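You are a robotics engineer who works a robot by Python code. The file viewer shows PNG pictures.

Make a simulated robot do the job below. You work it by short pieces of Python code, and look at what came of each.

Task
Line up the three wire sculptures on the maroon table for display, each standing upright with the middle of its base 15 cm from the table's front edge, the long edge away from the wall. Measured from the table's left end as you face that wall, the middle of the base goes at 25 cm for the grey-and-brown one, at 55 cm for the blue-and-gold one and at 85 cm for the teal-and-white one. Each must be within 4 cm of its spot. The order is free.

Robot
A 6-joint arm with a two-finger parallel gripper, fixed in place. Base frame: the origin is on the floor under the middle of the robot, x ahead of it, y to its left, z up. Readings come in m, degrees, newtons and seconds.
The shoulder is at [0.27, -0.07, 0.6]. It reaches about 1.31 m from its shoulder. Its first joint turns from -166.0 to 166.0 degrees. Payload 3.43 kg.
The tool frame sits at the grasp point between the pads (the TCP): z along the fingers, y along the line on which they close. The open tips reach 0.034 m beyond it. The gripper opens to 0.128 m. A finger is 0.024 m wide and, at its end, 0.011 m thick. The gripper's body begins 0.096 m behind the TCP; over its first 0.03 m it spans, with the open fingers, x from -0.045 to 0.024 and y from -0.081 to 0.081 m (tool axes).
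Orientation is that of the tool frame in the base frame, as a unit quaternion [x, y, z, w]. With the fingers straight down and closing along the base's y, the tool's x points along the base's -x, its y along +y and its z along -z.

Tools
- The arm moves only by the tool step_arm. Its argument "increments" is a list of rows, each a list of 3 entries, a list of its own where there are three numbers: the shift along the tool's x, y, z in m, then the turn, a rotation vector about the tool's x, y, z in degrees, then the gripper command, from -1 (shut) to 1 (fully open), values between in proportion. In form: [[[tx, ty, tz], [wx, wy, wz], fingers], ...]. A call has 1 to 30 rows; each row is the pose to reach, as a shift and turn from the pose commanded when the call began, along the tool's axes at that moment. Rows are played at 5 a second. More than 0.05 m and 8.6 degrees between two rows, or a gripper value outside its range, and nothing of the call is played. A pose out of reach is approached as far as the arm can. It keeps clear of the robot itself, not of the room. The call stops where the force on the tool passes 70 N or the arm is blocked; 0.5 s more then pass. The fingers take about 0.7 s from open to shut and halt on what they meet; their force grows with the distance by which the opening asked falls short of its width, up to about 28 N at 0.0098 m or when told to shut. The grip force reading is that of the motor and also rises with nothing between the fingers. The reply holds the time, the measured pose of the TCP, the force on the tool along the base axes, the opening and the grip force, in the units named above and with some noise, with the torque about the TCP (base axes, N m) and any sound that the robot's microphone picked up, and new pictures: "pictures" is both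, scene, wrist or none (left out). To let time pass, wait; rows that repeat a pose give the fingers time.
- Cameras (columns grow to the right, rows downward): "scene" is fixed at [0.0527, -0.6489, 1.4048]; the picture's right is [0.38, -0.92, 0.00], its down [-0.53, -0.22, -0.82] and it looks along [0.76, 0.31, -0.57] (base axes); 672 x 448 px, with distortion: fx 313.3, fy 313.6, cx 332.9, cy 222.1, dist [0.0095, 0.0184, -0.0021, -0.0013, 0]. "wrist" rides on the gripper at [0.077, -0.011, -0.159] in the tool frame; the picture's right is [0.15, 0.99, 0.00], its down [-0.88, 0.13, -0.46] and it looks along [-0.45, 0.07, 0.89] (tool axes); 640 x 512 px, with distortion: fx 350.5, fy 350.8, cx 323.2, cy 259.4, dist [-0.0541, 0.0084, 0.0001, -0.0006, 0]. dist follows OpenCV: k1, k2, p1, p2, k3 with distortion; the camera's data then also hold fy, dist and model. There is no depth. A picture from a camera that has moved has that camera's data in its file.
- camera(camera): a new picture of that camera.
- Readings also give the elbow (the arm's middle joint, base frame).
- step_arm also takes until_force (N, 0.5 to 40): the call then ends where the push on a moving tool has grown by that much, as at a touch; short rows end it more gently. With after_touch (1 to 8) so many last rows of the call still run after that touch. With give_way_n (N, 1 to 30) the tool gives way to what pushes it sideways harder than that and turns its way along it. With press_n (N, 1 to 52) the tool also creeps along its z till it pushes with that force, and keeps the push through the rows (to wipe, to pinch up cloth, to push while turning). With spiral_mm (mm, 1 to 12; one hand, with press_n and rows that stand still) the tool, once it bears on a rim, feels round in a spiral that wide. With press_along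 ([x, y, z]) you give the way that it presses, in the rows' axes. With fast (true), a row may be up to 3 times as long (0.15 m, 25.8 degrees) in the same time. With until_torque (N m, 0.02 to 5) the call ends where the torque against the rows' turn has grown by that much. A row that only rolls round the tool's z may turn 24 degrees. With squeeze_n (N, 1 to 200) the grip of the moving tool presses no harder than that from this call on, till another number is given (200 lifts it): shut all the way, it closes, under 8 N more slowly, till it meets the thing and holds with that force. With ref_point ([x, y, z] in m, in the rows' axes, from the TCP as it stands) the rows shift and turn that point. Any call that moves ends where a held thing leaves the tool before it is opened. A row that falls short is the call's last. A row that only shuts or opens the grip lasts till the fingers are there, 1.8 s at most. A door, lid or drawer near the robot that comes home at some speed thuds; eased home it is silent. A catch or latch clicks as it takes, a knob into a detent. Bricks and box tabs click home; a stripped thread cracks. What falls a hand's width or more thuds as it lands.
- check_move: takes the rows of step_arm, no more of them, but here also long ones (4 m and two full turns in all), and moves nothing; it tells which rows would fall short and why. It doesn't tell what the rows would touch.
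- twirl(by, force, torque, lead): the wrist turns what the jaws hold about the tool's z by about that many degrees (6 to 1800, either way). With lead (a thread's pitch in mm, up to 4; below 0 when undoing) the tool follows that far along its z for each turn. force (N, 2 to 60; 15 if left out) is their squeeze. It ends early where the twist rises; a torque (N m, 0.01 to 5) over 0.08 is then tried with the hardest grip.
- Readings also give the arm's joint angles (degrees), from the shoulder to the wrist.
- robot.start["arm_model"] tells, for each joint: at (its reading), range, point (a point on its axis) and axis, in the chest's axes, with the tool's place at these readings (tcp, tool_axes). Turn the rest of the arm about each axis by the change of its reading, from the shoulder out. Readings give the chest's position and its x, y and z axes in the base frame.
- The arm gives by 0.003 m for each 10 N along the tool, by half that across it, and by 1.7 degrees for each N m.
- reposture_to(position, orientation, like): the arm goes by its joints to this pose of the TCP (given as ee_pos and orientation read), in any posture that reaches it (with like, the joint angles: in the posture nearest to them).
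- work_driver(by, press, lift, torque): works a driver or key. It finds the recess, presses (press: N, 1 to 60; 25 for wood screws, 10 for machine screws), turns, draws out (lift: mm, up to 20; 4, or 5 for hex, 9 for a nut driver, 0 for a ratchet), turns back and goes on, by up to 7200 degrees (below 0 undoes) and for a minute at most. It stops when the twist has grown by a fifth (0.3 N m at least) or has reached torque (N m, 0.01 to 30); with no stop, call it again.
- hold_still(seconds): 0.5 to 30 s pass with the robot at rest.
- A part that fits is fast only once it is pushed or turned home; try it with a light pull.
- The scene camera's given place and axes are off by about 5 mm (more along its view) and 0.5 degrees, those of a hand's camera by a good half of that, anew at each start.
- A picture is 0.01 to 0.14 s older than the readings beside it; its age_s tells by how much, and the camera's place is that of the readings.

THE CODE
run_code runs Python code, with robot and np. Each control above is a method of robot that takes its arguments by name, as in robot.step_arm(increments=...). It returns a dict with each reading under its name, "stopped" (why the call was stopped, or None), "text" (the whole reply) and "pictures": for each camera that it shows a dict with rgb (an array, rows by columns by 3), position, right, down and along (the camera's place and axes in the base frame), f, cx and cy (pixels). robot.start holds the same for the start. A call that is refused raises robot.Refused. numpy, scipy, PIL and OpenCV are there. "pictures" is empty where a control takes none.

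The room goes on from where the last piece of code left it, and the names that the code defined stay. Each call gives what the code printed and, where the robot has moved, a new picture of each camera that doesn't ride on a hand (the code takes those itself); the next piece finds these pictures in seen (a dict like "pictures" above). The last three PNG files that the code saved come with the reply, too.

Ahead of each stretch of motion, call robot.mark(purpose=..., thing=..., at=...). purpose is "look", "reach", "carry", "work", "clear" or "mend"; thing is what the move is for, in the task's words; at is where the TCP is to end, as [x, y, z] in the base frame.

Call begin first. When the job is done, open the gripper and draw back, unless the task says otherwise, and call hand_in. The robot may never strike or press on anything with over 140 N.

Request:
begin()

```text
The code runs in /workdir/runs/start0.
time_s: 0.0
ee_pos: [0.4707, 0.0489, 1.1141]
orientation: [0.001, 1.0, 0.002, 0.0]
contact_force: [0.6, 1.0, -0.1]
moment: [0.0, 0.01, 0.01]
finger_gap: 0.1278
gripper_force: 0.0
joint angles: [-31.0, -24.9, 0.0, 92.4, 0.1, 112.4, 31.2]
elbow: [0.0971, -0.1743, 1.1386]
chest position: [0.2707, -0.0009, 0.5991]
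chest axes: [[1.0, -0.0002, -0.001], [0.0002, 1.0, 0.0008], [0.001, -0.0008, 1.0]]
at 0 s; pictures: scene
```

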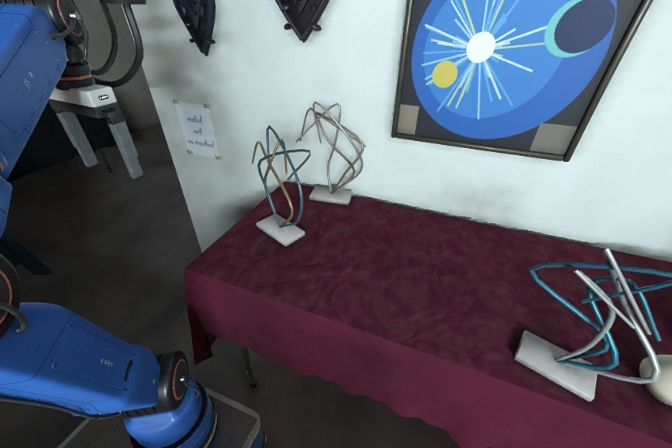

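```python
from PIL import Image
import cv2, os
print(robot.start.keys())
print(robot.start['arm_model'])
print(robot.start['text'])
s=robot.camera(camera='scene'); w=robot.camera(camera='wrist')
print(s['text']); print(w['text'])
S=s['pictures']['scene']; W=w['pictures']['wrist']
print({k:v for k,v in S.items() if k!='rgb'}); print({k:v for k,v in W.items() if k!='rgb'})
Image.fromarray(S['rgb']).resize((2016,1344),Image.LANCZOS).save('s0.png')
Image.fromarray(W['rgb']).resize((1280,1024),Image.LANCZOS).save('w0.png')
print(os.getcwd())
```

```text
dict_keys(['stopped', 'text', 'time_s', 'ee_pos', 'orientation', 'contact_force', 'moment', 'finger_gap', 'gripper_force', 'joint angles', 'elbow', 'chest position', 'chest axes', 'pictures', 'arm_model'])
{'at': [-31.03, -24.91, 0.0, 92.43, 0.07, 112.39, 31.16], 'range': [[-164.0, 164.0], [-84.0, 118.0], [0.0, 0.0], [2.0, 147.0], [-164.0, 164.0], [-115.0, 115.0], [-172.0, 172.0]], 'point': [[-0.0004, -0.0696, -0.1635], [-0.0006, -0.0695, 0.0015], [-0.0628, -0.1067, 0.1572], [-0.1729, -0.1724, 0.5395], [-0.0642, -0.1068, 0.6407], [0.1982, 0.0512, 0.7677], [0.1983, 0.0513, 0.6977]], 'axis': [[0.001, -0.0008, -1.0], [-0.5156, 0.8569, -0.0012], [0.0, 0.0, 0.0], [-0.5156, 0.8569, -0.0012], [0.7913, 0.4767, 0.3829], [-0.516, 0.8566, -0.0001], [0.0019, 0.0011, -1.0]], 'slides': [False, False, False, False, False, False, False], 'tcp': [0.1987, 0.0515, 0.5167], 'tool_axes': [[-1.0, 0.0018, -0.0019], [0.0018, 1.0, 0.0011], [0.0019, 0.0011, -1.0]]}
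time_s: 0.0
ee_pos: [0.4707, 0.0489, 1.1141]
orientation: [0.001, 1.0, 0.002, 0.0]
contact_force: [0.6, 1.0, -0.1]
moment: [0.0, 0.01, 0.01]
finger_gap: 0.1278
gripper_force: 0.0
joint angles: [-31.0, -24.9, 0.0, 92.4, 0.1, 112.4, 31.2]
elbow: [0.0971, -0.1743, 1.1386]
chest position: [0.2707, -0.0009, 0.5991]
chest axes: [[1.0, -0.0002, -0.001], [0.0002, 1.0, 0.0008], [0.001, -0.0008, 1.0]]
taken
taken
{'position': array([ 0.0527, -0.6489,  1.4048]), 'right': array([ 0.3819, -0.9242,  0.    ]), 'down': array([-0.5264, -0.2175, -0.8219]), 'along': array([ 0.7596,  0.3139, -0.5696]), 'f': 313.3, 'cx': 332.9, 'cy': 222.1, 'fy': 313.6, 'dist': array([ 0.0095,  0.0184, -0.0021, -0.0013,  0.    ]), 'model': 'radial', 'age_s': 0.031}
{'position': array([0.3945, 0.0386, 1.2718]), 'right': array([-0.1448,  0.9894,  0.0031]), 'down': array([0.8804, 0.1274, 0.4568]), 'along': array([ 0.4516,  0.0689, -0.8896]), 'f': 350.5, 'cx': 323.2, 'cy': 259.4, 'fy': 350.8, 'dist': array([-0.0541,  0.0084,  0.0001, -0.0006,  0.    ]), 'model': 'radial', 'age_s': 0.023}
/workdir/runs/start0
at 0 s; pictures: w0.png
```

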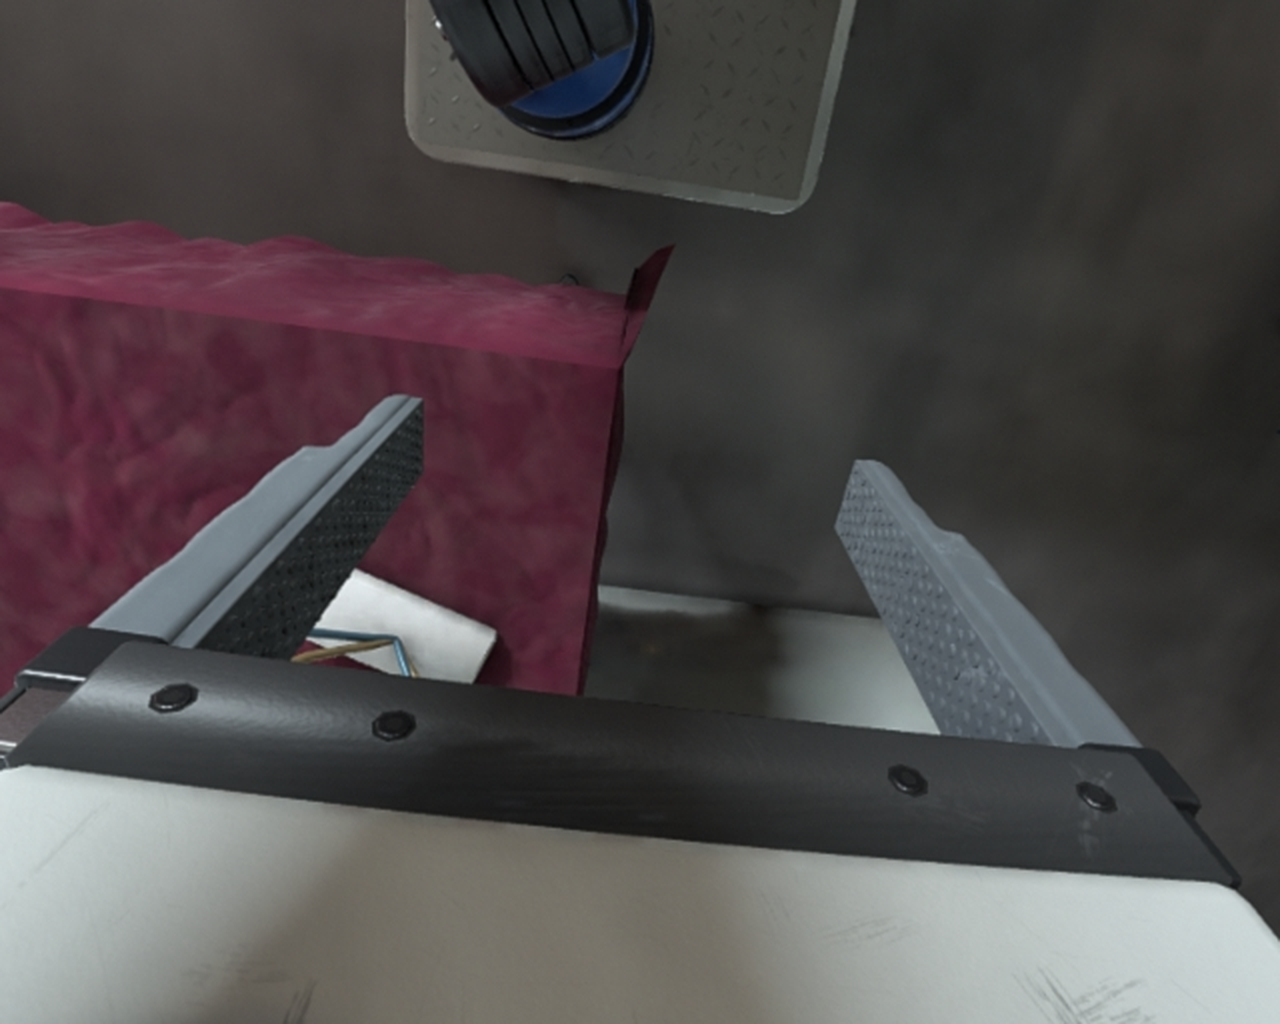

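View /workdir/runs/start0/s0.png

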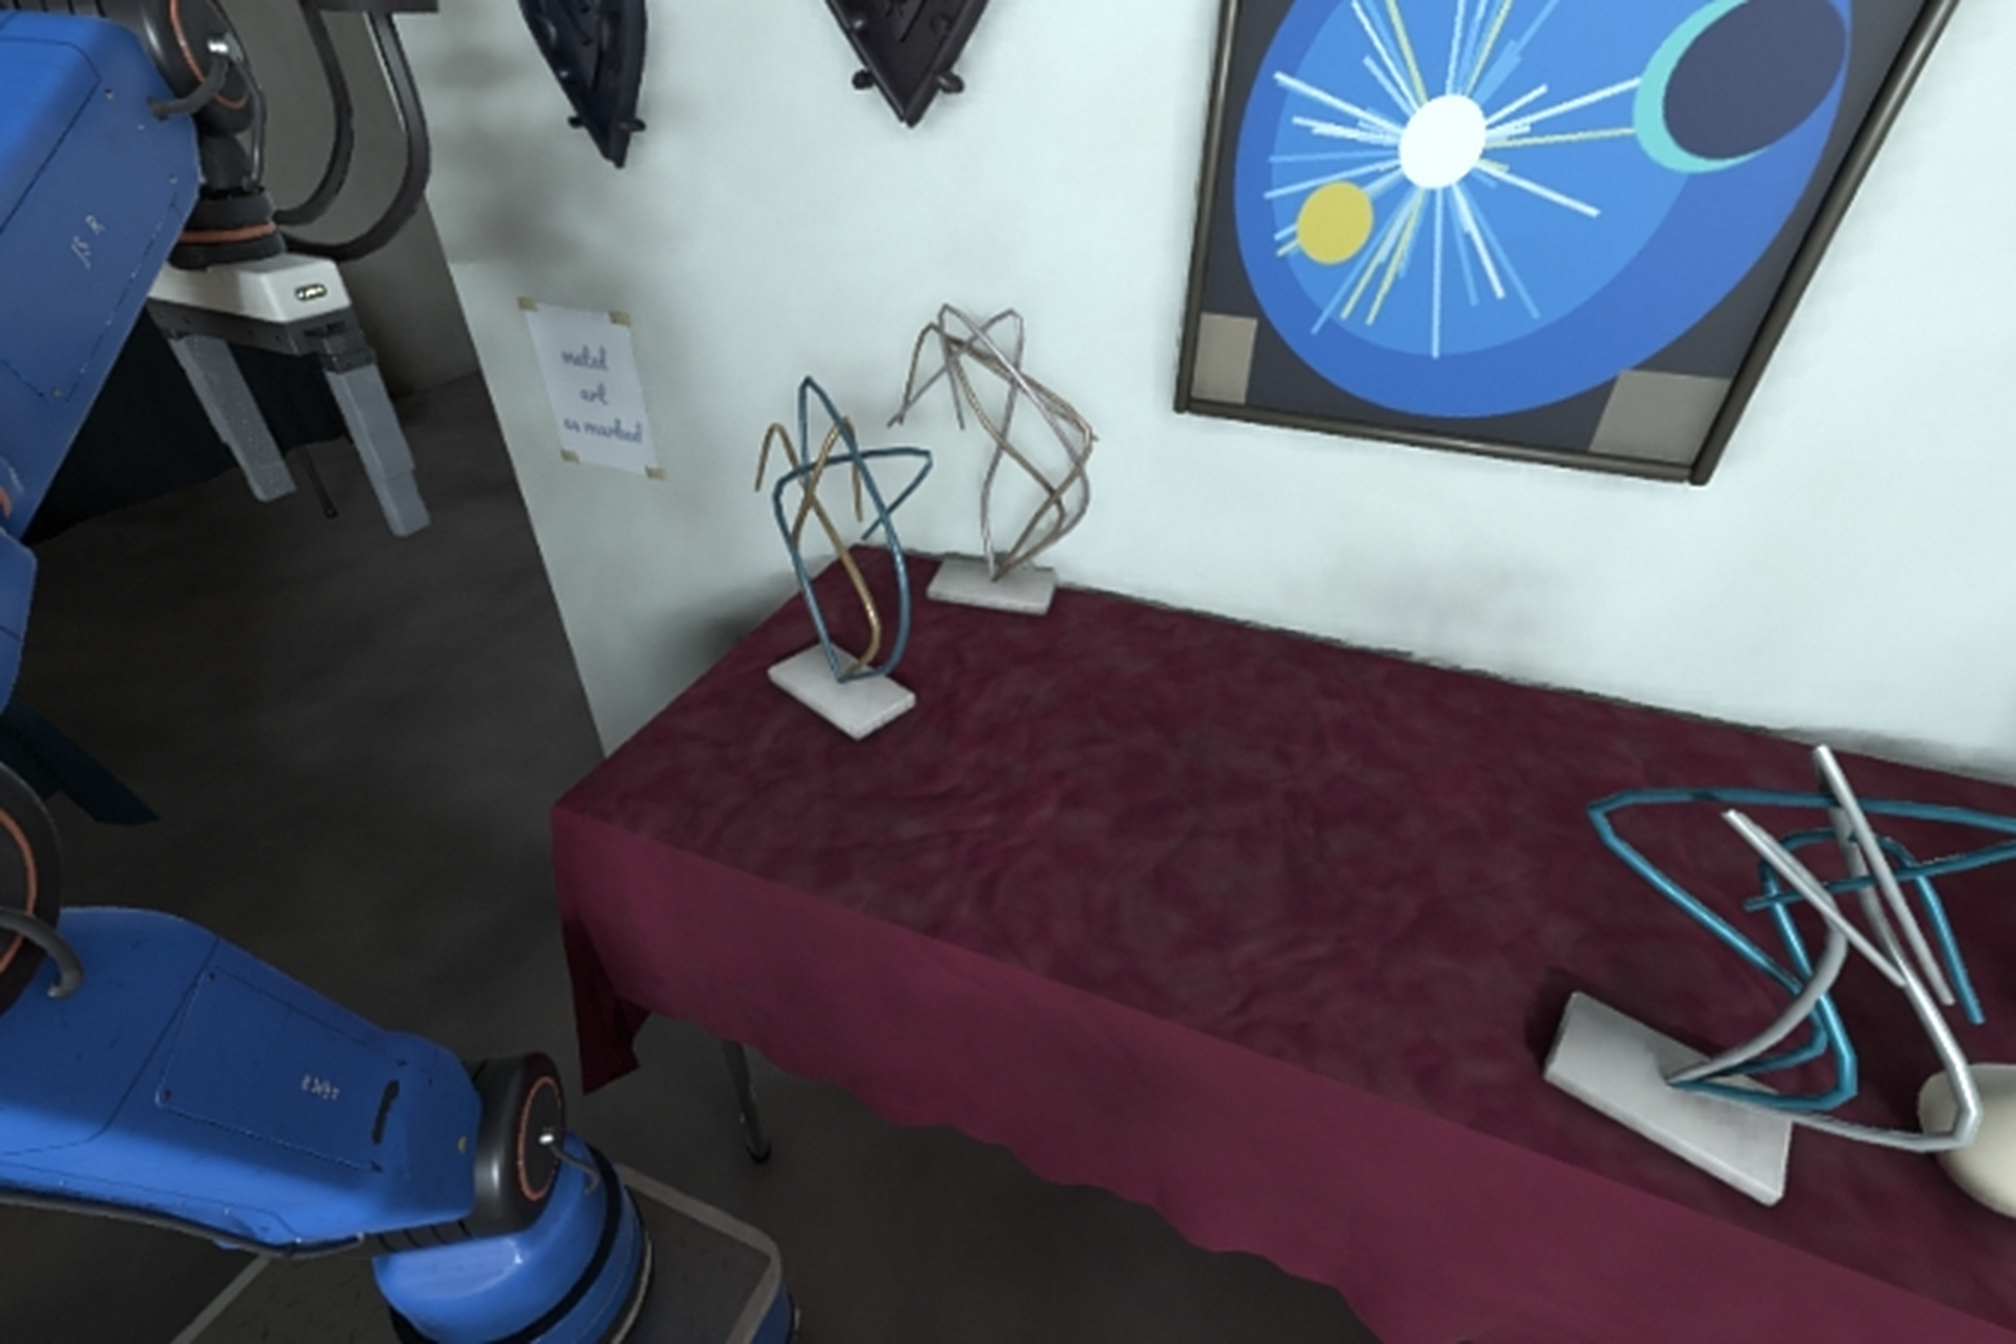

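```python
from scipy.spatial.transform import Rotation as R, Slerp
def ray(C,u,v):
    K=np.array([[C['f'],0,C['cx']],[0,C['fy'],C['cy']],[0,0,1]])
    p=cv2.undistortPoints(np.array([[[u,v]]],float),K,np.array(C['dist'],float))[0,0]
    d=p[0]*np.array(C['right'])+p[1]*np.array(C['down'])+np.array(C['along'])
    return np.array(C['position'],float),d/np.linalg.norm(d)
def onz(C,u,v,z):
    o,d=ray(C,u,v); return o+d*(z-o[2])/d[2]
def tri(obs):
    A=np.zeros((3,3));b=np.zeros(3);rs=[]
    for C,u,v in obs:
        o,d=ray(C,u,v);M=np.eye(3)-np.outer(d,d);A+=M;b+=M@o;rs.append((o,M))
    p=np.linalg.solve(A,b)
    return p,[float(np.linalg.norm(M@(p-o))) for o,M in rs]
def proj(C,P):
    P=np.atleast_2d(P)-np.array(C['position'])
    X=np.stack([P@C['right'],P@C['down'],P@C['along']],1)
    x=X[:,0]/X[:,2];y=X[:,1]/X[:,2];k1,k2,p1,p2,k3=C['dist'];r2=x*x+y*y
    f=1+k1*r2+k2*r2*r2
    xd=x*f+2*p1*x*y+p2*(r2+2*x*x);yd=y*f+p1*(r2+2*y*y)+2*p2*x*y
    return np.stack([C['f']*xd+C['cx'],C['fy']*yd+C['cy']],1)
def snap(cam,n=4):
    ps=[robot.camera(camera=cam)['pictures'][cam] for i in range(n)]
    C=dict(ps[-1]); C['rgb']=np.mean([p['rgb'].astype(float) for p in ps],0).round().astype(np.uint8)
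    for k in ['position','right','down','along']: C[k]=np.mean([p[k] for p in ps],0)
    return C
def crop(C,u0,v0,u1,v1,k,name,step=10,pts=None,lines=None,gam=1.0):
    im=C['rgb'][v0:v1,u0:u1]
    im=(255*(im/255.)**gam).astype(np.uint8)
    im=cv2.resize(im,None,fx=k,fy=k,interpolation=cv2.INTER_CUBIC).copy()
    T=lambda u,v:(int(round((u-u0+.5)*k-.5)),int(round((v-v0+.5)*k-.5)))
    for u in range((u0//step+1)*step,u1,step):
        x=T(u,0)[0]; cv2.line(im,(x,0),(x,8),(255,255,0),1); cv2.putText(im,str(u),(x-12,20),0,0.4,(255,128,0),1)
        for v in range((v0//step+1)*step,v1,step): cv2.circle(im,T(u,v),1,(0,255,0),-1)
    for v in range((v0//step+1)*step,v1,step):
        y=T(0,v)[1]; cv2.line(im,(0,y),(8,y),(255,255,0),1); cv2.putText(im,str(v),(10,y+4),0,0.4,(255,128,0),1)
    if pts is not None:
        for p in proj(C,pts): cv2.circle(im,T(*p),4,(255,0,0),1)
    if lines is not None:
        for L in lines:
            q=proj(C,L)
            for a,b in zip(q[:-1],q[1:]): cv2.line(im,T(*a),T(*b),(255,255,0),1,cv2.LINE_AA)
    Image.fromarray(im).save(name)
S0=snap('scene',8);W0=snap('wrist',8)
print(tri([(S0,553/3-.33,808/3-.33),(W0,621/2-.25,368/2-.25)]))
print(tri([(S0,769/3-.33,671/3-.33),(W0,498/2-.25,633/2-.25)]))
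print(tri([(S0,857/3-.33,729/3-.33),(W0,355/2-.25,572/2-.25)]))
crop(S0,235,90,385,255,7,'a.png')
crop(S0,500,235,672,415,6,'b.png')
crop(W0,120,160,340,360,5,'c.png')
```

```text
(array([0.53622331, 0.04199209, 0.73870232]), [0.0021596226149409497, 0.0021596226149409076])
(array([ 0.79627827, -0.03992887,  0.75631788]), [0.0053869064493342715, 0.005386906449333925])
(array([ 0.76445724, -0.17591896,  0.7331622 ]), [0.004875468515532483, 0.004875468515532516])
at 0 s; pictures: a.png, b.png, c.png
```

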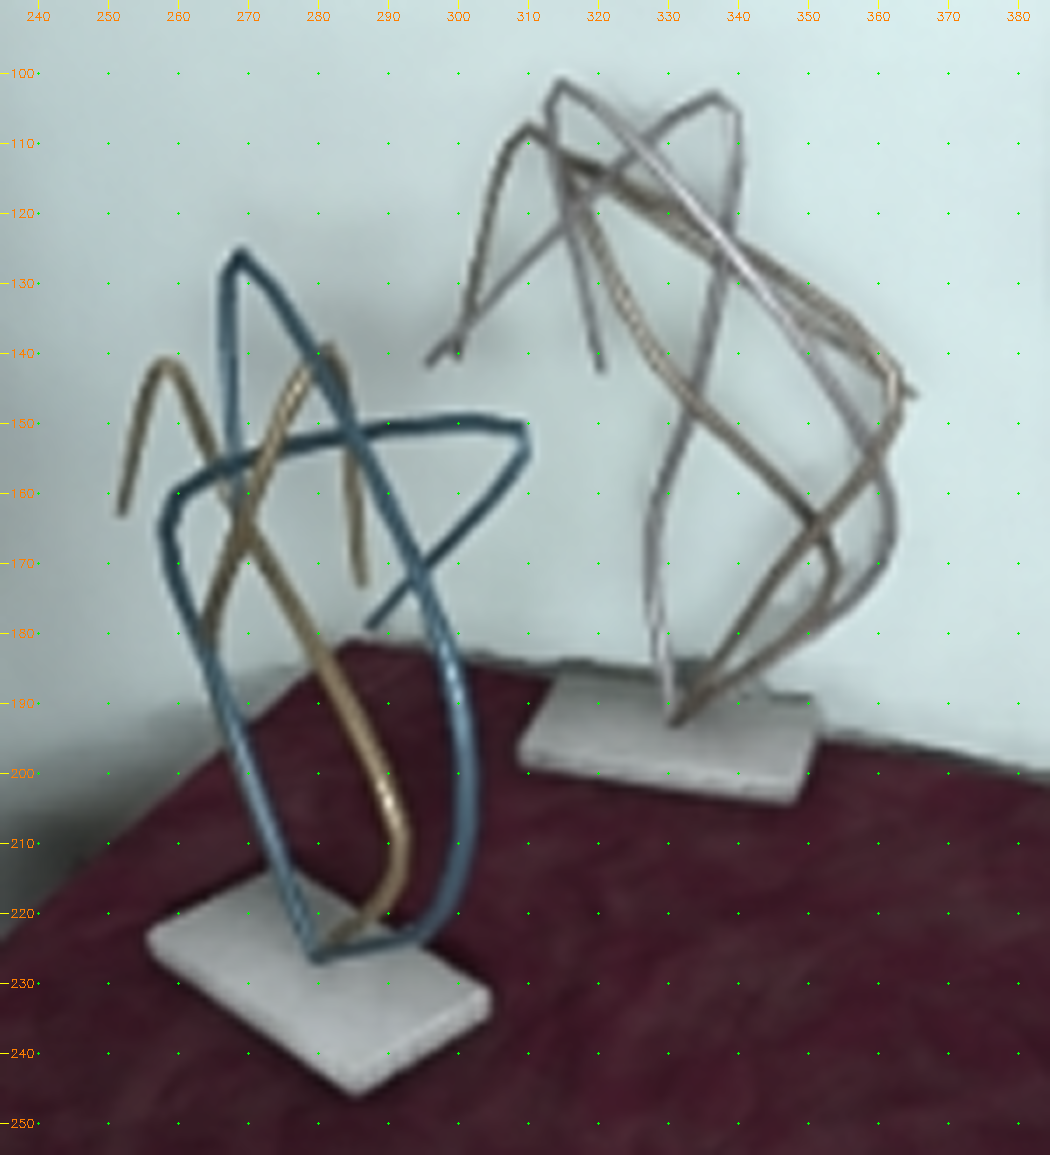

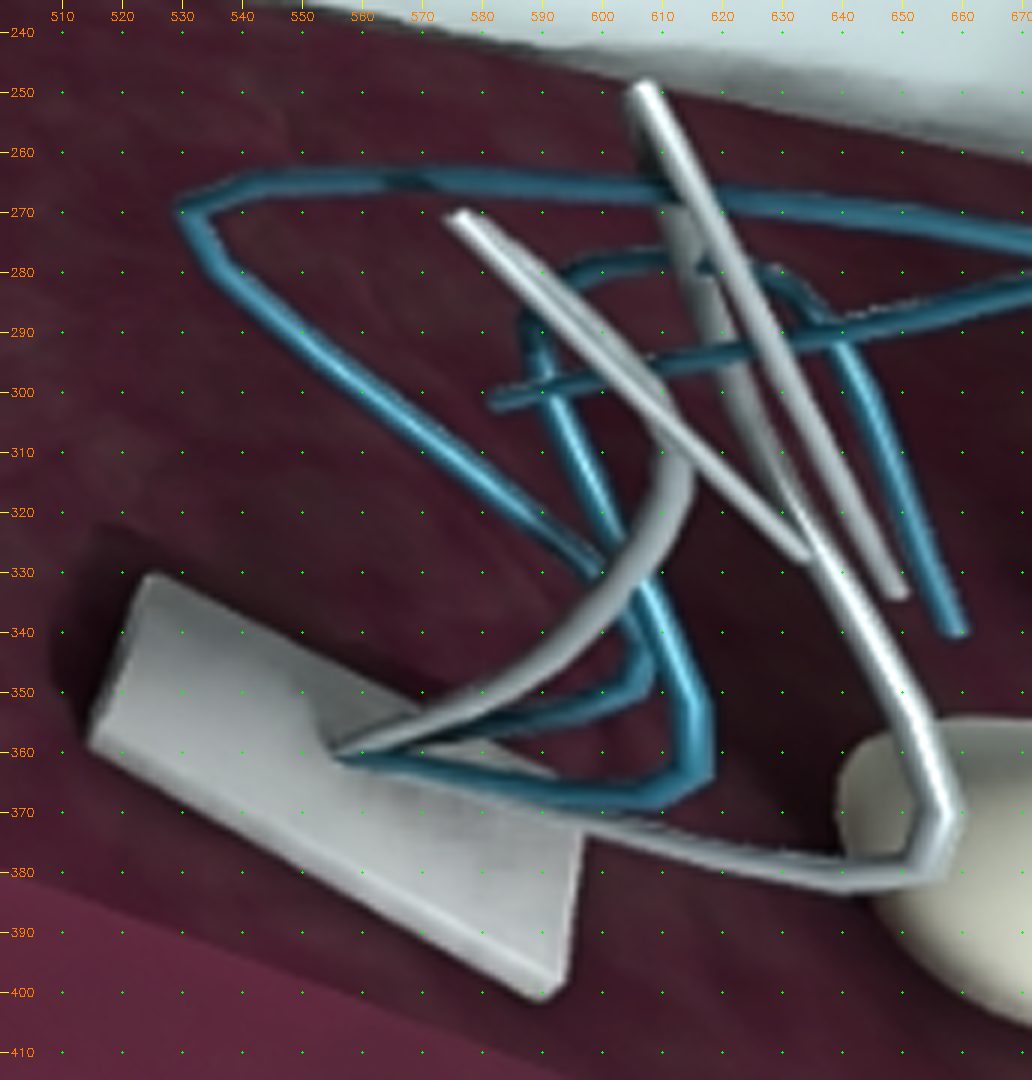

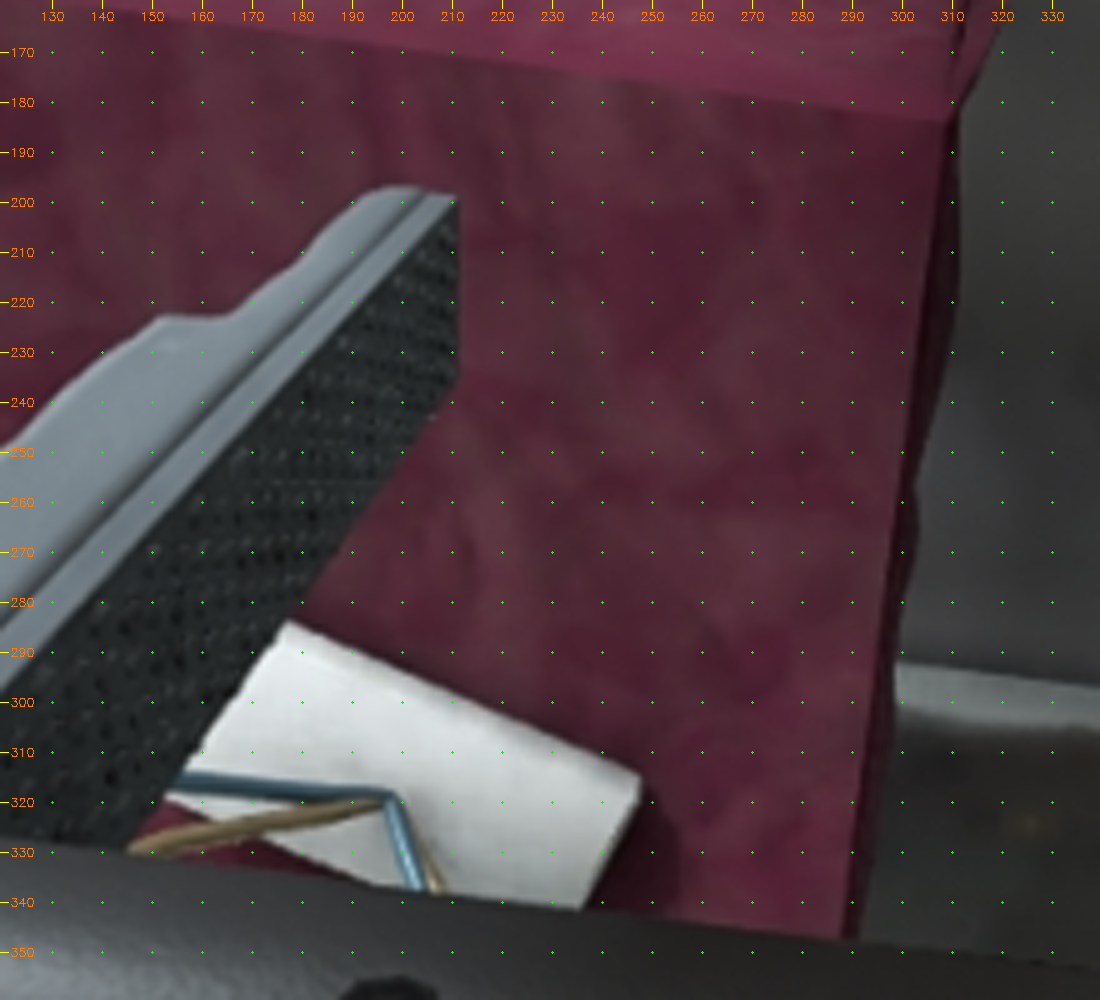

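```python
np.set_printoptions(precision=4,suppress=True)
print('root',tri([(S0,280,226.5),(W0,197.5,319)]))
print('c1 top',tri([(S0,255.5,222.7),(W0,248,318)]))
print('c2 bottom',tri([(S0,285.5,246.3),(W0,177,283.5)]))
zt=0.74
for n,(u,v) in dict(FL=(184,269),BL=(285,181),F2=(500,381),F3=(672,441),B2=(385,200),B3=(672,261)).items(): print(n,onz(S0,u,v,zt))
for n,(u,v) in dict(FL=(309,184),L2=(288,346),F2=(160,165),F3=(0,143.5)).items(): print('w',n,onz(W0,u,v,zt))
zb=0.755
B=[onz(S0,u,v,zb) for u,v in [(255.5,222.7),(285.5,242.5),(304.7,231),(275,212.5),(280,226.5)]]
G=[onz(S0,u,v,zb) for u,v in [(308.5,195.5),(348.5,201),(351.5,189.5),(314.5,185.5),(331,193)]]
T=[onz(S0,u,v,zb) for u,v in [(516,354.5),(593.5,397),(597,366),(524.5,329.5),(556,360.5)]]
for n,X in zip('BGT',(B,G,T)):
    X=np.array(X);print(n,X,X[:4].mean(0),[round(np.linalg.norm(X[i]-X[(i+1)%4]),3) for i in range(4)],np.degrees(np.arctan2(*(X[0]-X[1])[[1,0]])))
print(onz(S0,650,380,0.79))
```

```text
root (array([ 0.8118, -0.1313,  0.7591]), [0.0033566125231841684, 0.0033566125231840956])
c1 top (array([ 0.7954, -0.04  ,  0.7609]), [0.004176618133487659, 0.004176618133487547])
c2 bottom (array([ 0.7628, -0.1785,  0.7228]), [0.0016019313683379595, 0.0016019313683379598])
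FL [0.533 0.041 0.74 ]
BL [1.1607 0.0466 0.74  ]
F2 [ 0.5233 -0.8421  0.74  ]
F3 [ 0.5298 -1.1156  0.74  ]
B2 [ 1.1701 -0.4209  0.74  ]
B3 [ 1.1402 -1.3279  0.74  ]
w FL [0.5386 0.0393 0.74  ]
w L2 [0.863  0.0391 0.74  ]
w F2 [ 0.5408 -0.1883  0.74  ]
w F3 [ 0.5394 -0.4328  0.74  ]
B [[ 0.8083 -0.0331  0.755 ]
 [ 0.7489 -0.1906  0.755 ]
 [ 0.8311 -0.2205  0.755 ]
 [ 0.8942 -0.0628  0.755 ]
 [ 0.8217 -0.127   0.755 ]] [ 0.8206 -0.1267  0.755 ] [np.float64(0.168), np.float64(0.087), np.float64(0.17), np.float64(0.091)] 69.3279817648035
G [[ 1.0593 -0.1235  0.755 ]
 [ 1.0811 -0.292   0.755 ]
 [ 1.1758 -0.271   0.755 ]
 [ 1.1479 -0.1093  0.755 ]
 [ 1.1144 -0.2016  0.755 ]] [ 1.1161 -0.1989  0.755 ] [np.float64(0.17), np.float64(0.097), np.float64(0.164), np.float64(0.09)] 97.37939754015211
T [[ 0.5924 -0.8724  0.755 ]
 [ 0.5513 -1.0049  0.755 ]
 [ 0.6312 -1.0286  0.755 ]
 [ 0.6735 -0.8956  0.755 ]
 [ 0.6109 -0.9514  0.755 ]] [ 0.6121 -0.9504  0.755 ] [np.float64(0.139), np.float64(0.083), np.float64(0.14), np.float64(0.084)] 72.76298002194478
[ 0.607  -1.0911  0.79  ]
at 0 s; pictures: none, as the robot has not moved
```

```python
print('wall/floor',onz(W0,300,292,0),onz(W0,440,309,0))
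def onx(C,u,v,x):
    o,d=ray(C,u,v); return o+d*(x-o[0])/d[0]
for x in (0.75,0.82,0.89): print('blue',[onx(S0,u,v,x) for u,v in [(269,125),(252,163),(310,152)]])
for x in (1.05,1.11,1.17): print('grey',[onx(S0,u,v,x) for u,v in [(315,101),(296,141),(363,146)]])
for x in (0.55,0.61,0.67): print('teal',[onx(S0,u,v,x) for u,v in [(607,248),(529,269),(658,375)]])
print('shield tips',onx(S0,207,55,1.22),onx(S0,303,42,1.22),'frame',onx(S0,392,137,1.22),onx(S0,568,161,1.22))
AM=robot.start['arm_model']; CH=np.array(robot.start['chest position'])
from scipy.optimize import least_squares
def fk(q):
    Rm=np.eye(3);t=np.zeros(3);pts=[]
    for i in range(7):
        p=np.array(AM['point'][i]);a=np.array(AM['axis'][i]);pts.append(Rm@p+t+CH)
        if np.linalg.norm(a)<.5: continue
        Ri=R.from_rotvec(a/np.linalg.norm(a)*np.radians(q[i]-AM['at'][i])).as_matrix()
        t=t+Rm@(p-Ri@p);Rm=Rm@Ri
    return Rm@np.array(AM['tcp'])+t+CH,Rm@np.array(AM['tool_axes']).T,np.array(pts)
def ik(p,Rt,q0):
    idx=[0,1,3,4,5,6]
    def f(x):
        q=np.zeros(7);q[idx]=x;a,b,_=fk(q)
        return np.r_[a-p,0.3*R.from_matrix(b@Rt.as_matrix().T).as_rotvec()]
    s=least_squares(f,np.array(q0,float)[idx]);q=np.zeros(7);q[idx]=s.x
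    return q,np.linalg.norm(s.fun)
def ori(ang,pitch):
    # hand comes from the base's end that lies toward heading ang, pitched down, camera on top
    a=np.radians(ang);p=np.radians(pitch);h=-np.array([np.cos(a),np.sin(a),0])
    z=h*np.cos(p)+np.array([0,0,-np.sin(p)]);x=h*np.sin(p)+np.array([0,0,np.cos(p)])
    return R.from_matrix(np.stack([x,np.cross(z,x),z],1))
q0=np.array(AM['at'])
P0=np.array(robot.start['ee_pos']);R0=R.from_quat(robot.start['orientation'])
q=q0;pp,rr=P0,R0
for n,p,a in [('tpre',(0.67,-0.68,1.05),73),('t',(0.615,-0.94,0.77),73),('tput',(0.688,-0.80,0.77),90),('b',(0.82,-0.12,0.77),69),('bput',(0.688,-0.50,0.77),90),('g',(1.11,-0.19,0.77),97),('gput',(0.688,-0.20,0.77),90)]:
    r=ori(a,33);sl=Slerp([0,1],R.concatenate([rr,r]))
    for s_ in np.linspace(0,1,8): q,e=ik(pp+(np.array(p)-pp)*s_,sl(s_),q)
    pp,rr=np.array(p),r
    print(n,q.round(0),round(e,4),fk(q)[2][[3,5]].round(2).tolist())
crop(S0,0,0,170,190,6,'a.png',gam=0.7)
```

```text
wall/floor [ 1.2096  0.0615 -0.    ] [1.2105 0.6862 0.    ]
blue [array([ 0.75  , -0.1793,  1.1436]), array([ 0.75  , -0.1052,  1.0238]), array([ 0.75  , -0.296 ,  1.0876])]
blue [array([ 0.82  , -0.1321,  1.1174]), array([ 0.82  , -0.0507,  0.9856]), array([ 0.82  , -0.2606,  1.0558])]
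blue [array([ 0.89  , -0.085 ,  1.0912]), array([0.89  , 0.0039, 0.9474]), array([ 0.89  , -0.2251,  1.0239])]
grey [array([ 1.05  , -0.1717,  1.1358]), array([ 1.05  , -0.0878,  0.9854]), array([ 1.05  , -0.3489,  1.0047])]
grey [array([ 1.11  , -0.143 ,  1.1196]), array([ 1.11  , -0.0541,  0.9602]), array([ 1.11  , -0.3309,  0.9807])]
grey [array([ 1.17  , -0.1143,  1.1034]), array([ 1.17  , -0.0203,  0.9349]), array([ 1.17  , -0.3129,  0.9566])]
teal [array([ 0.55  , -0.8875,  1.1014]), array([ 0.55  , -0.8085,  1.03  ]), array([ 0.55  , -1.0479,  0.8713])]
teal [array([ 0.61  , -0.9163,  1.0648]), array([ 0.61  , -0.8277,  0.9847]), array([ 0.61  , -1.096 ,  0.8069])]
teal [array([ 0.67  , -0.9451,  1.0282]), array([ 0.67  , -0.847 ,  0.9395]), array([ 0.67  , -1.1441,  0.7426])]
shield tips [1.22  0.4   1.224] [ 1.22   -0.0502  1.2886] frame [ 1.22   -0.4109  0.9887] [ 1.22   -0.9868  0.9843]
tpre [  42.    8.    0.   84.  -55.   68. -102.] 0.0 [[0.37, -0.15, 1.16], [0.73, -0.48, 1.19]]
t [ 59.  30.   0.  86. -68.  42. -87.] 0.0 [[0.44, -0.35, 1.08], [0.68, -0.74, 0.91]]
tput [ 51.  19.   0. 103. -78.  33. -81.] 0.0 [[0.41, -0.25, 1.13], [0.69, -0.59, 0.91]]
b [-13.  17.   0. 106. -44.  96. -44.] 0.0 [[0.47, -0.02, 1.14], [0.9, 0.08, 0.91]]
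bput [ 28.   2.   0. 126. -76.  50. -66.] 0.0 [[0.32, -0.1, 1.17], [0.69, -0.29, 0.91]]
g [ -6.  33.   0.  79. -59.  77. -71.] 0.0 [[0.62, -0.03, 1.05], [1.08, 0.02, 0.91]]
gput [-11.  -3.   0. 131. -57.  78. -52.] 0.0 [[0.29, -0.07, 1.17], [0.69, 0.01, 0.91]]
at 0 s; pictures: a.png
```

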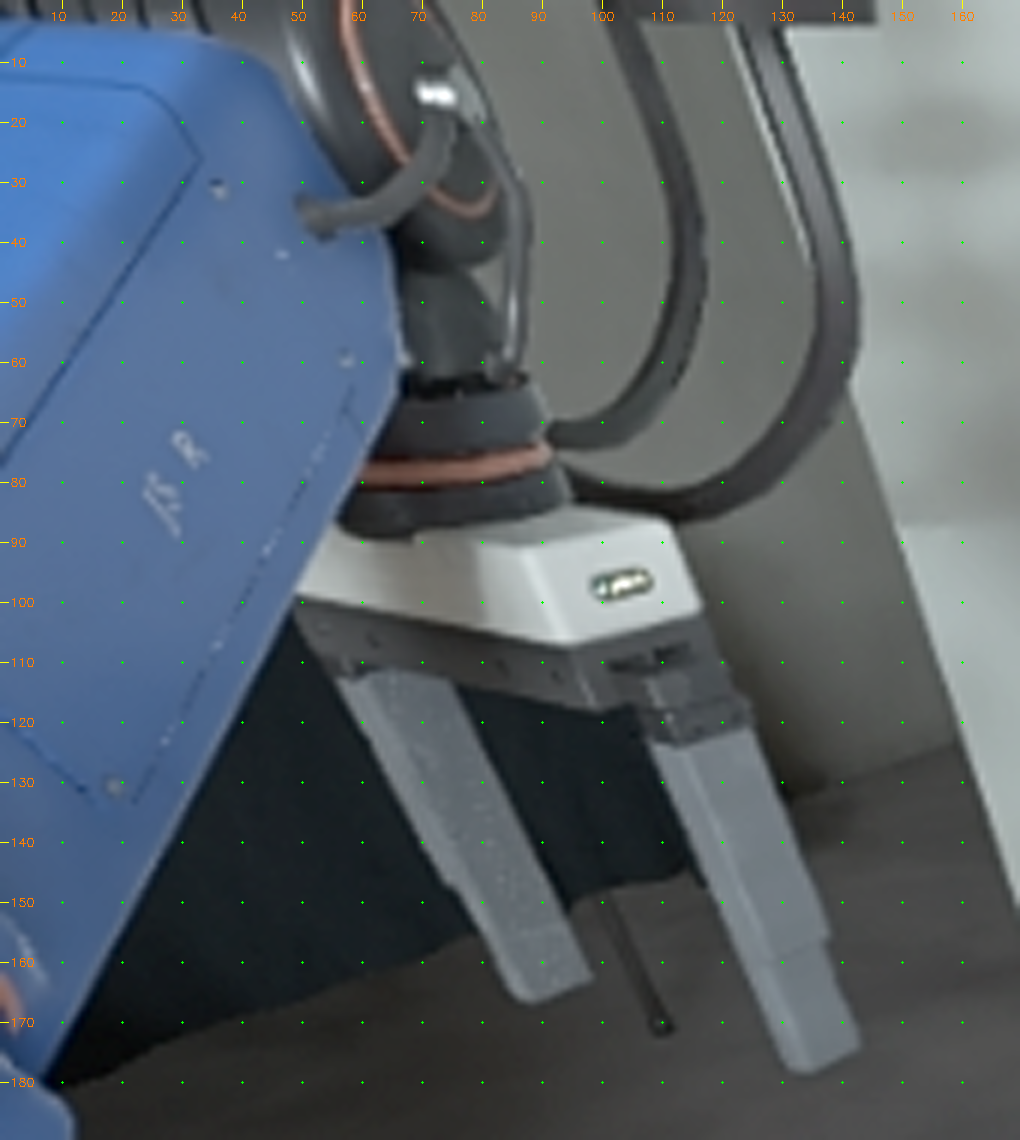

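```python
from scipy.interpolate import CubicSpline, PchipInterpolator
cmd={'p':P0.copy(),'R':R0,'g':1.0}
def plan(wps,v=0.04,w=6.5,ease=True,start=None):
    # wps: list of (pos, rot, grip); smooth path, eased at both ends
    st=start or cmd
    Ps=np.array([st['p']]+[np.array(a[0],float) for a in wps]);Rs=R.concatenate([st['R']]+[a[1] for a in wps]);Gs=[st['g']]+[a[2] for a in wps]
    d=[max(np.linalg.norm(Ps[i+1]-Ps[i])/v,np.degrees((Rs[i].inv()*Rs[i+1]).magnitude())/w,0.3) for i in range(len(wps))]
    t=np.r_[0,np.cumsum(d)];sp=PchipInterpolator(t,Ps);sl=Slerp(t,Rs)
    n=int(np.ceil(t[-1]))+(2 if ease else 0)
    wt=np.ones(n)
    if ease:
        for i,k in enumerate((0.35,0.7)):
            wt[i]=min(wt[i],k);wt[-1-i]=min(wt[-1-i],k)
    ts=np.minimum(np.cumsum(wt)/wt.sum()*t[-1],t[-1])
    return [(sp(x),sl(x),float(np.interp(x,t,Gs))) for x in ts]
def rows(path):
    Ri=cmd['R'].inv()
    return [[Ri.apply(p-cmd['p']).tolist(),np.degrees((Ri*r).as_rotvec()).tolist(),g] for p,r,g in path]
def show(r):
    print({k:r.get(k) for k in ['stopped','time_s','ee_pos','contact_force','moment','finger_gap','gripper_force','joint angles']})
    for l in r['text'].split('\n'):
        if 'sound' in l or 'heard' in l: print(l)
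def play(path,**kw):
    global last
    for i in range(0,len(path),30):
        seg=path[i:i+30]
        r=robot.step_arm(increments=rows(seg),**kw);last=r
        if r['stopped']:
            cmd.update(p=np.array(r['ee_pos']),R=R.from_quat(r['orientation']),g=seg[-1][2]);print(r['text']);return r
        cmd.update(p=np.array(seg[-1][0]),R=seg[-1][1],g=seg[-1][2])
    show(r);print('err',np.array(r['ee_pos'])-cmd['p'],np.degrees((R.from_quat(r['orientation'])*cmd['R'].inv()).as_rotvec()).round(2))
    return r
path=plan([((0.68,-0.70,1.07),ori(73,30),1.0)])
print(len(path),robot.check_move(increments=rows(path))['text'])
robot.mark(purpose='reach',thing='teal-and-white sculpture',at=[0.68,-0.70,1.07])
r=play(path)
W1=snap('wrist',6);S1=snap('scene',4)
crop(W1,0,0,640,400,2,'a.png',step=20)
```

```text
22 would fall short: row 3, 4, 5, 6, 7, 8, 9 (row 3: joint 5 at its end (1 is at the shoulder); short by 0.03 m and 4.0 degrees; another posture of the arm reaches the last pose)
{'stopped': None, 'time_s': 1.8, 'ee_pos': [0.484, 0.0027, 1.111], 'contact_force': [0.2, -0.3, 0.5], 'moment': [-0.02, 0.03, 0.01], 'finger_gap': 0.1278, 'gripper_force': 0.2, 'joint angles': [-20.3, -24.6, 0.0, 92.7, -1.3, 115.0, 15.5]}
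err [-0.196   0.7027  0.041 ] [ 36.39 -48.37 -61.7 ]
at 2 s; pictures: scene, a.png
```

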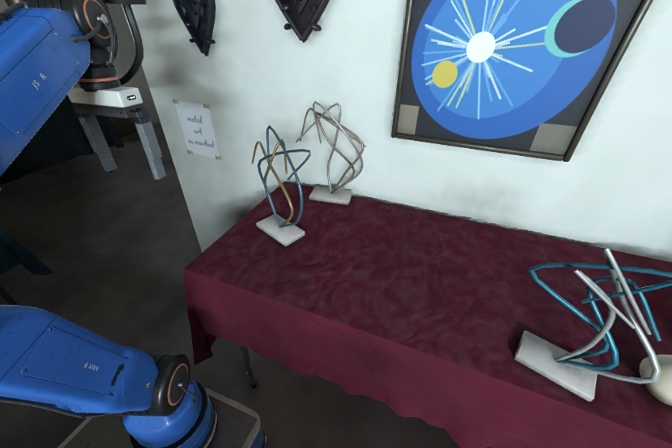

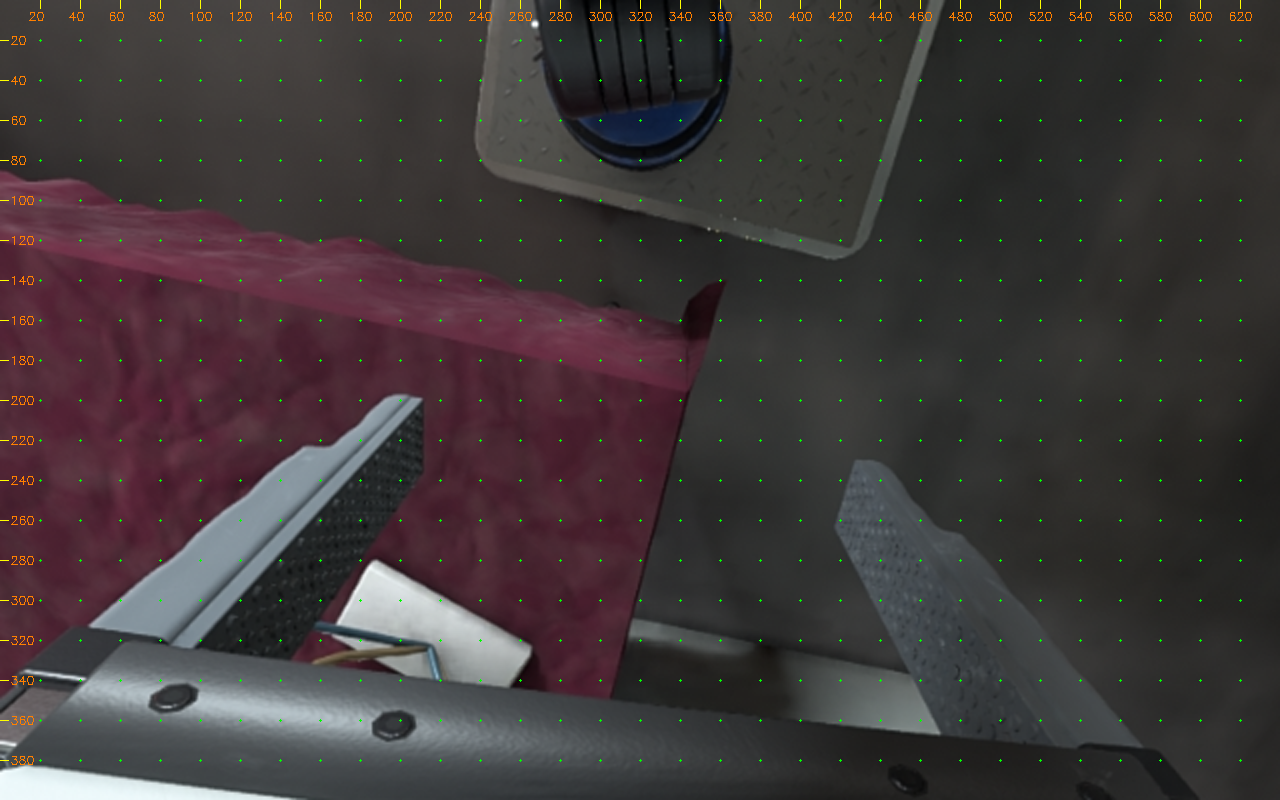

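```python
print(last['text'])
cmd.update(p=np.array(last['ee_pos']),R=R.from_quat(last['orientation']))
def jtrack(path):
    q=np.array(last['joint angles']);out=[]
    for p,r,g in path:
        q,e=ik(np.array(p),r,q);out.append(q)
    return np.array(out)
def play(path,**kw):
    global last
    for i in range(0,len(path),30):
        seg=path[i:i+30]
        c=robot.check_move(increments=rows(seg))['text']
        if 'would fall short' in c: raise RuntimeError(c)
        r=robot.step_arm(increments=rows(seg),**kw);last=r
        if r['stopped'] or np.linalg.norm(np.array(r['ee_pos'])-seg[-1][0])>0.012:
            cmd.update(p=np.array(r['ee_pos']),R=R.from_quat(r['orientation']),g=seg[-1][2]);print(r['text']);return r
        cmd.update(p=np.array(seg[-1][0]),R=seg[-1][1],g=seg[-1][2])
    show(r);print('err',np.array(r['ee_pos'])-cmd['p'],np.degrees((R.from_quat(r['orientation'])*cmd['R'].inv()).as_rotvec()).round(2))
    return r
qa=np.array(last['joint angles']);qb,e=ik(np.array([0.68,-0.70,1.07]),ori(73,30),[42,8,0,84,-55,68,-102])
wps=[]
for s_ in np.linspace(0,1,9)[1:]:
    p,Rm,pts=fk(qa+(qb-qa)*s_);wps.append((p,R.from_matrix(Rm),1.0));print(p,Rm[:,2],pts[5])
path=plan(wps)
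print(len(path),robot.check_move(increments=rows(path))['text'])
```

```text
time_s: 1.8
ee_pos: [0.484, 0.0027, 1.111]
orientation: [-0.037, 0.999, -0.017, -0.023]
contact_force: [0.2, -0.3, 0.5]
moment: [-0.02, 0.03, 0.01]
finger_gap: 0.1278
gripper_force: 0.2
joint angles: [-20.3, -24.6, 0.0, 92.7, -1.3, 115.0, 15.5]
elbow: [0.087, -0.139, 1.1413]
out of reach, approached as far as the arm can: row 3 (row 3: joint 5 at its end (1 is at the shoulder); short by 0.029 m and 4.0 degrees)
joints allow a turn about the tool's z of: [150.0, -180.0]
chest position: [0.2707, -0.0008, 0.5991]
chest axes: [[1.0, 0.0, -0.001], [0.0, 1.0, 0.0008], [0.001, -0.0008, 1.0]]
[ 0.5592 -0.0407  1.1068] [ 0.026  -0.1359 -0.9904] [ 0.5526 -0.0067  1.3553]
[ 0.6262 -0.1051  1.1013] [ 0.0632 -0.2551 -0.9648] [ 0.6103 -0.0411  1.3435]
[ 0.6792 -0.1862  1.0967] [ 0.0664 -0.3836 -0.9211] [ 0.6625 -0.09    1.3279]
[ 0.7155 -0.28    1.0928] [ 0.0376 -0.5091 -0.8599] [ 0.7061 -0.1523  1.3086]
[ 0.7338 -0.3821  1.089 ] [-0.0174 -0.6214 -0.7833] [ 0.7382 -0.2262  1.2857]
[ 0.7337 -0.4884  1.0847] [-0.0904 -0.7136 -0.6947] [ 0.7564 -0.3094  1.2592]
[ 0.7155 -0.5955  1.0788] [-0.1719 -0.7824 -0.5985] [ 0.7586 -0.3991  1.2291]
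[ 0.68 -0.7   1.07] [-0.2532 -0.8282 -0.5   ] [ 0.7435 -0.4922  1.1956]
23 every row is in reach
at 2 s; pictures: scene
```

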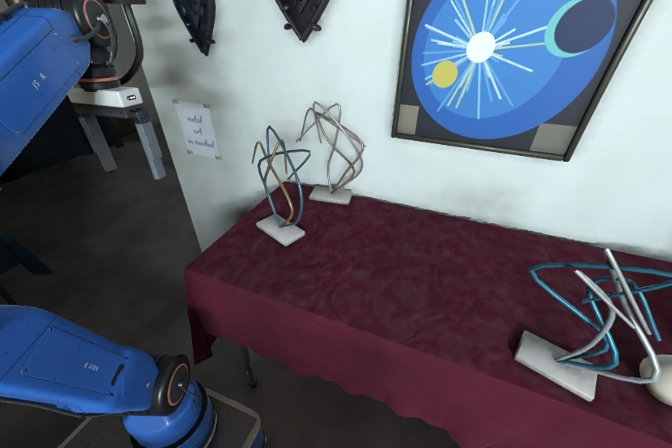

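```python
xs=[0.52,0.55,0.575,0.595,0.615,0.635,0.657,0.68];ys=[-0.05,-0.12,-0.2,-0.29,-0.39,-0.49,-0.595,-0.70]
w2=[((x,y,a[0][2]),a[1],1.0) for x,y,a in zip(xs,ys,wps)]
path=plan(w2)
print(len(path),robot.check_move(increments=rows(path))['text'])
J=jtrack(path)
for (p,r,g),q in zip(path,J): print(p,q.round(0),fk(q)[2][5].round(2),(p+r.apply([0,0.08,0])).round(2),(p+r.apply([0,-0.08,0])).round(2))
```

```text
21 every row is in reach
[ 0.4925 -0.008   1.1101] [-18. -24.   0.  93.  -3. 114.  12.] [0.5  0.01 1.36] [0.49 0.07 1.11] [ 0.5  -0.09  1.11]
[ 0.5081 -0.03    1.1083] [-15. -24.   0.  93.  -6. 112.   6.] [ 0.51 -0.    1.36] [0.5  0.05 1.1 ] [ 0.52 -0.11  1.12]
[ 0.5267 -0.0632  1.1057] [-11. -24.   0.  94. -10. 110.  -3.] [ 0.52 -0.02  1.35] [0.51 0.01 1.09] [ 0.54 -0.14  1.12]
[ 0.542  -0.0987  1.1028] [ -6. -23.   0.  94. -14. 107. -12.] [ 0.53 -0.04  1.35] [ 0.52 -0.02  1.08] [ 0.56 -0.17  1.12]
[ 0.5552 -0.1348  1.1003] [ -1. -23.   0.  95. -17. 104. -20.] [ 0.54 -0.06  1.34] [ 0.53 -0.06  1.08] [ 0.58 -0.21  1.12]
[ 0.567  -0.1715  1.0982] [  3. -22.   0.  95. -20. 101. -27.] [ 0.55 -0.09  1.33] [ 0.54 -0.1   1.07] [ 0.59 -0.24  1.13]
[ 0.5772 -0.2086  1.0963] [  8. -21.   0.  95. -23.  98. -35.] [ 0.56 -0.11  1.33] [ 0.55 -0.14  1.07] [ 0.61 -0.28  1.13]
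[ 0.5858 -0.2461  1.0946] [ 12. -20.   0.  95. -25.  95. -42.] [ 0.57 -0.13  1.32] [ 0.55 -0.18  1.06] [ 0.62 -0.31  1.13]
[ 0.5937 -0.2838  1.093 ] [ 16. -18.   0.  96. -28.  91. -48.] [ 0.58 -0.16  1.31] [ 0.56 -0.22  1.06] [ 0.63 -0.34  1.13]
[ 0.6015 -0.3215  1.0916] [ 19. -17.   0.  95. -31.  88. -54.] [ 0.6  -0.18  1.3 ] [ 0.56 -0.27  1.05] [ 0.64 -0.38  1.13]
[ 0.6089 -0.3593  1.0902] [ 23. -15.   0.  95. -33.  85. -60.] [ 0.61 -0.21  1.29] [ 0.56 -0.31  1.05] [ 0.66 -0.41  1.13]
[ 0.6164 -0.397   1.0888] [ 26. -13.   0.  95. -36.  82. -65.] [ 0.62 -0.24  1.28] [ 0.57 -0.35  1.05] [ 0.67 -0.45  1.13]
[ 0.6239 -0.4348  1.0872] [ 28. -11.   0.  94. -38.  80. -70.] [ 0.64 -0.27  1.27] [ 0.57 -0.39  1.05] [ 0.68 -0.48  1.12]
[ 0.6315 -0.4726  1.0856] [ 31.  -8.   0.  93. -41.  77. -75.] [ 0.65 -0.3   1.26] [ 0.57 -0.43  1.05] [ 0.69 -0.51  1.12]
[ 0.6392 -0.5103  1.0837] [ 33.  -5.   0.  91. -44.  75. -79.] [ 0.67 -0.33  1.25] [ 0.58 -0.47  1.05] [ 0.7  -0.55  1.11]
[ 0.647  -0.5479  1.0817] [ 35.  -3.   0.  90. -46.  73. -84.] [ 0.68 -0.36  1.24] [ 0.58 -0.51  1.06] [ 0.71 -0.58  1.11]
[ 0.655  -0.5856  1.0794] [ 37.   0.   0.  88. -49.  72. -88.] [ 0.7  -0.39  1.23] [ 0.58 -0.55  1.06] [ 0.73 -0.62  1.1 ]
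[ 0.6631 -0.6231  1.0768] [ 39.   4.   0.  86. -52.  70. -93.] [ 0.71 -0.42  1.22] [ 0.59 -0.59  1.06] [ 0.74 -0.65  1.09]
[ 0.6713 -0.6607  1.0737] [ 40.   7.   0.  83. -55.  70. -98.] [ 0.73 -0.46  1.21] [ 0.6  -0.63  1.07] [ 0.75 -0.69  1.08]
[ 0.6771 -0.6869  1.0713] [  41.    9.    0.   81.  -57.   69. -101.] [ 0.74 -0.48  1.2 ] [ 0.6  -0.66  1.07] [ 0.75 -0.71  1.07]
[ 0.68 -0.7   1.07] [  42.   10.    0.   80.  -58.   68. -102.] [ 0.74 -0.49  1.2 ] [ 0.6  -0.68  1.07] [ 0.76 -0.72  1.07]
at 2 s; pictures: scene
```

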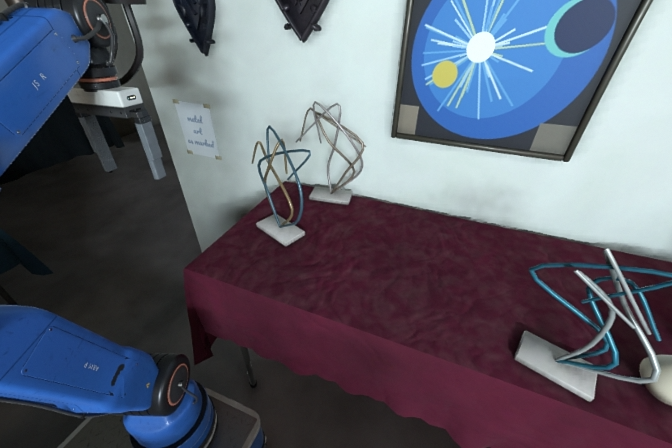

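```python
robot.mark(purpose='reach',thing='teal-and-white sculpture',at=[0.68,-0.70,1.07])
r=play(path)
W2=snap('wrist',6);S2=snap('scene',4)
crop(W2,0,0,640,400,2,'a.png',step=20)
crop(S2,200,0,672,448,3,'b.png',step=20)
```

```text
{'stopped': None, 'time_s': 7.1, 'ee_pos': [0.6788, -0.7008, 1.0715], 'contact_force': [0.2, 0.7, -0.2], 'moment': [-0.01, -0.02, 0.01], 'finger_gap': 0.1278, 'gripper_force': 0.1, 'joint angles': [41.7, 10.0, 0.0, 80.2, -58.0, 68.5, -102.5]}
err [-0.0012 -0.0008  0.0015] [-0.37 -0.13 -0.08]
at 7 s; pictures: scene, a.png, b.png
```

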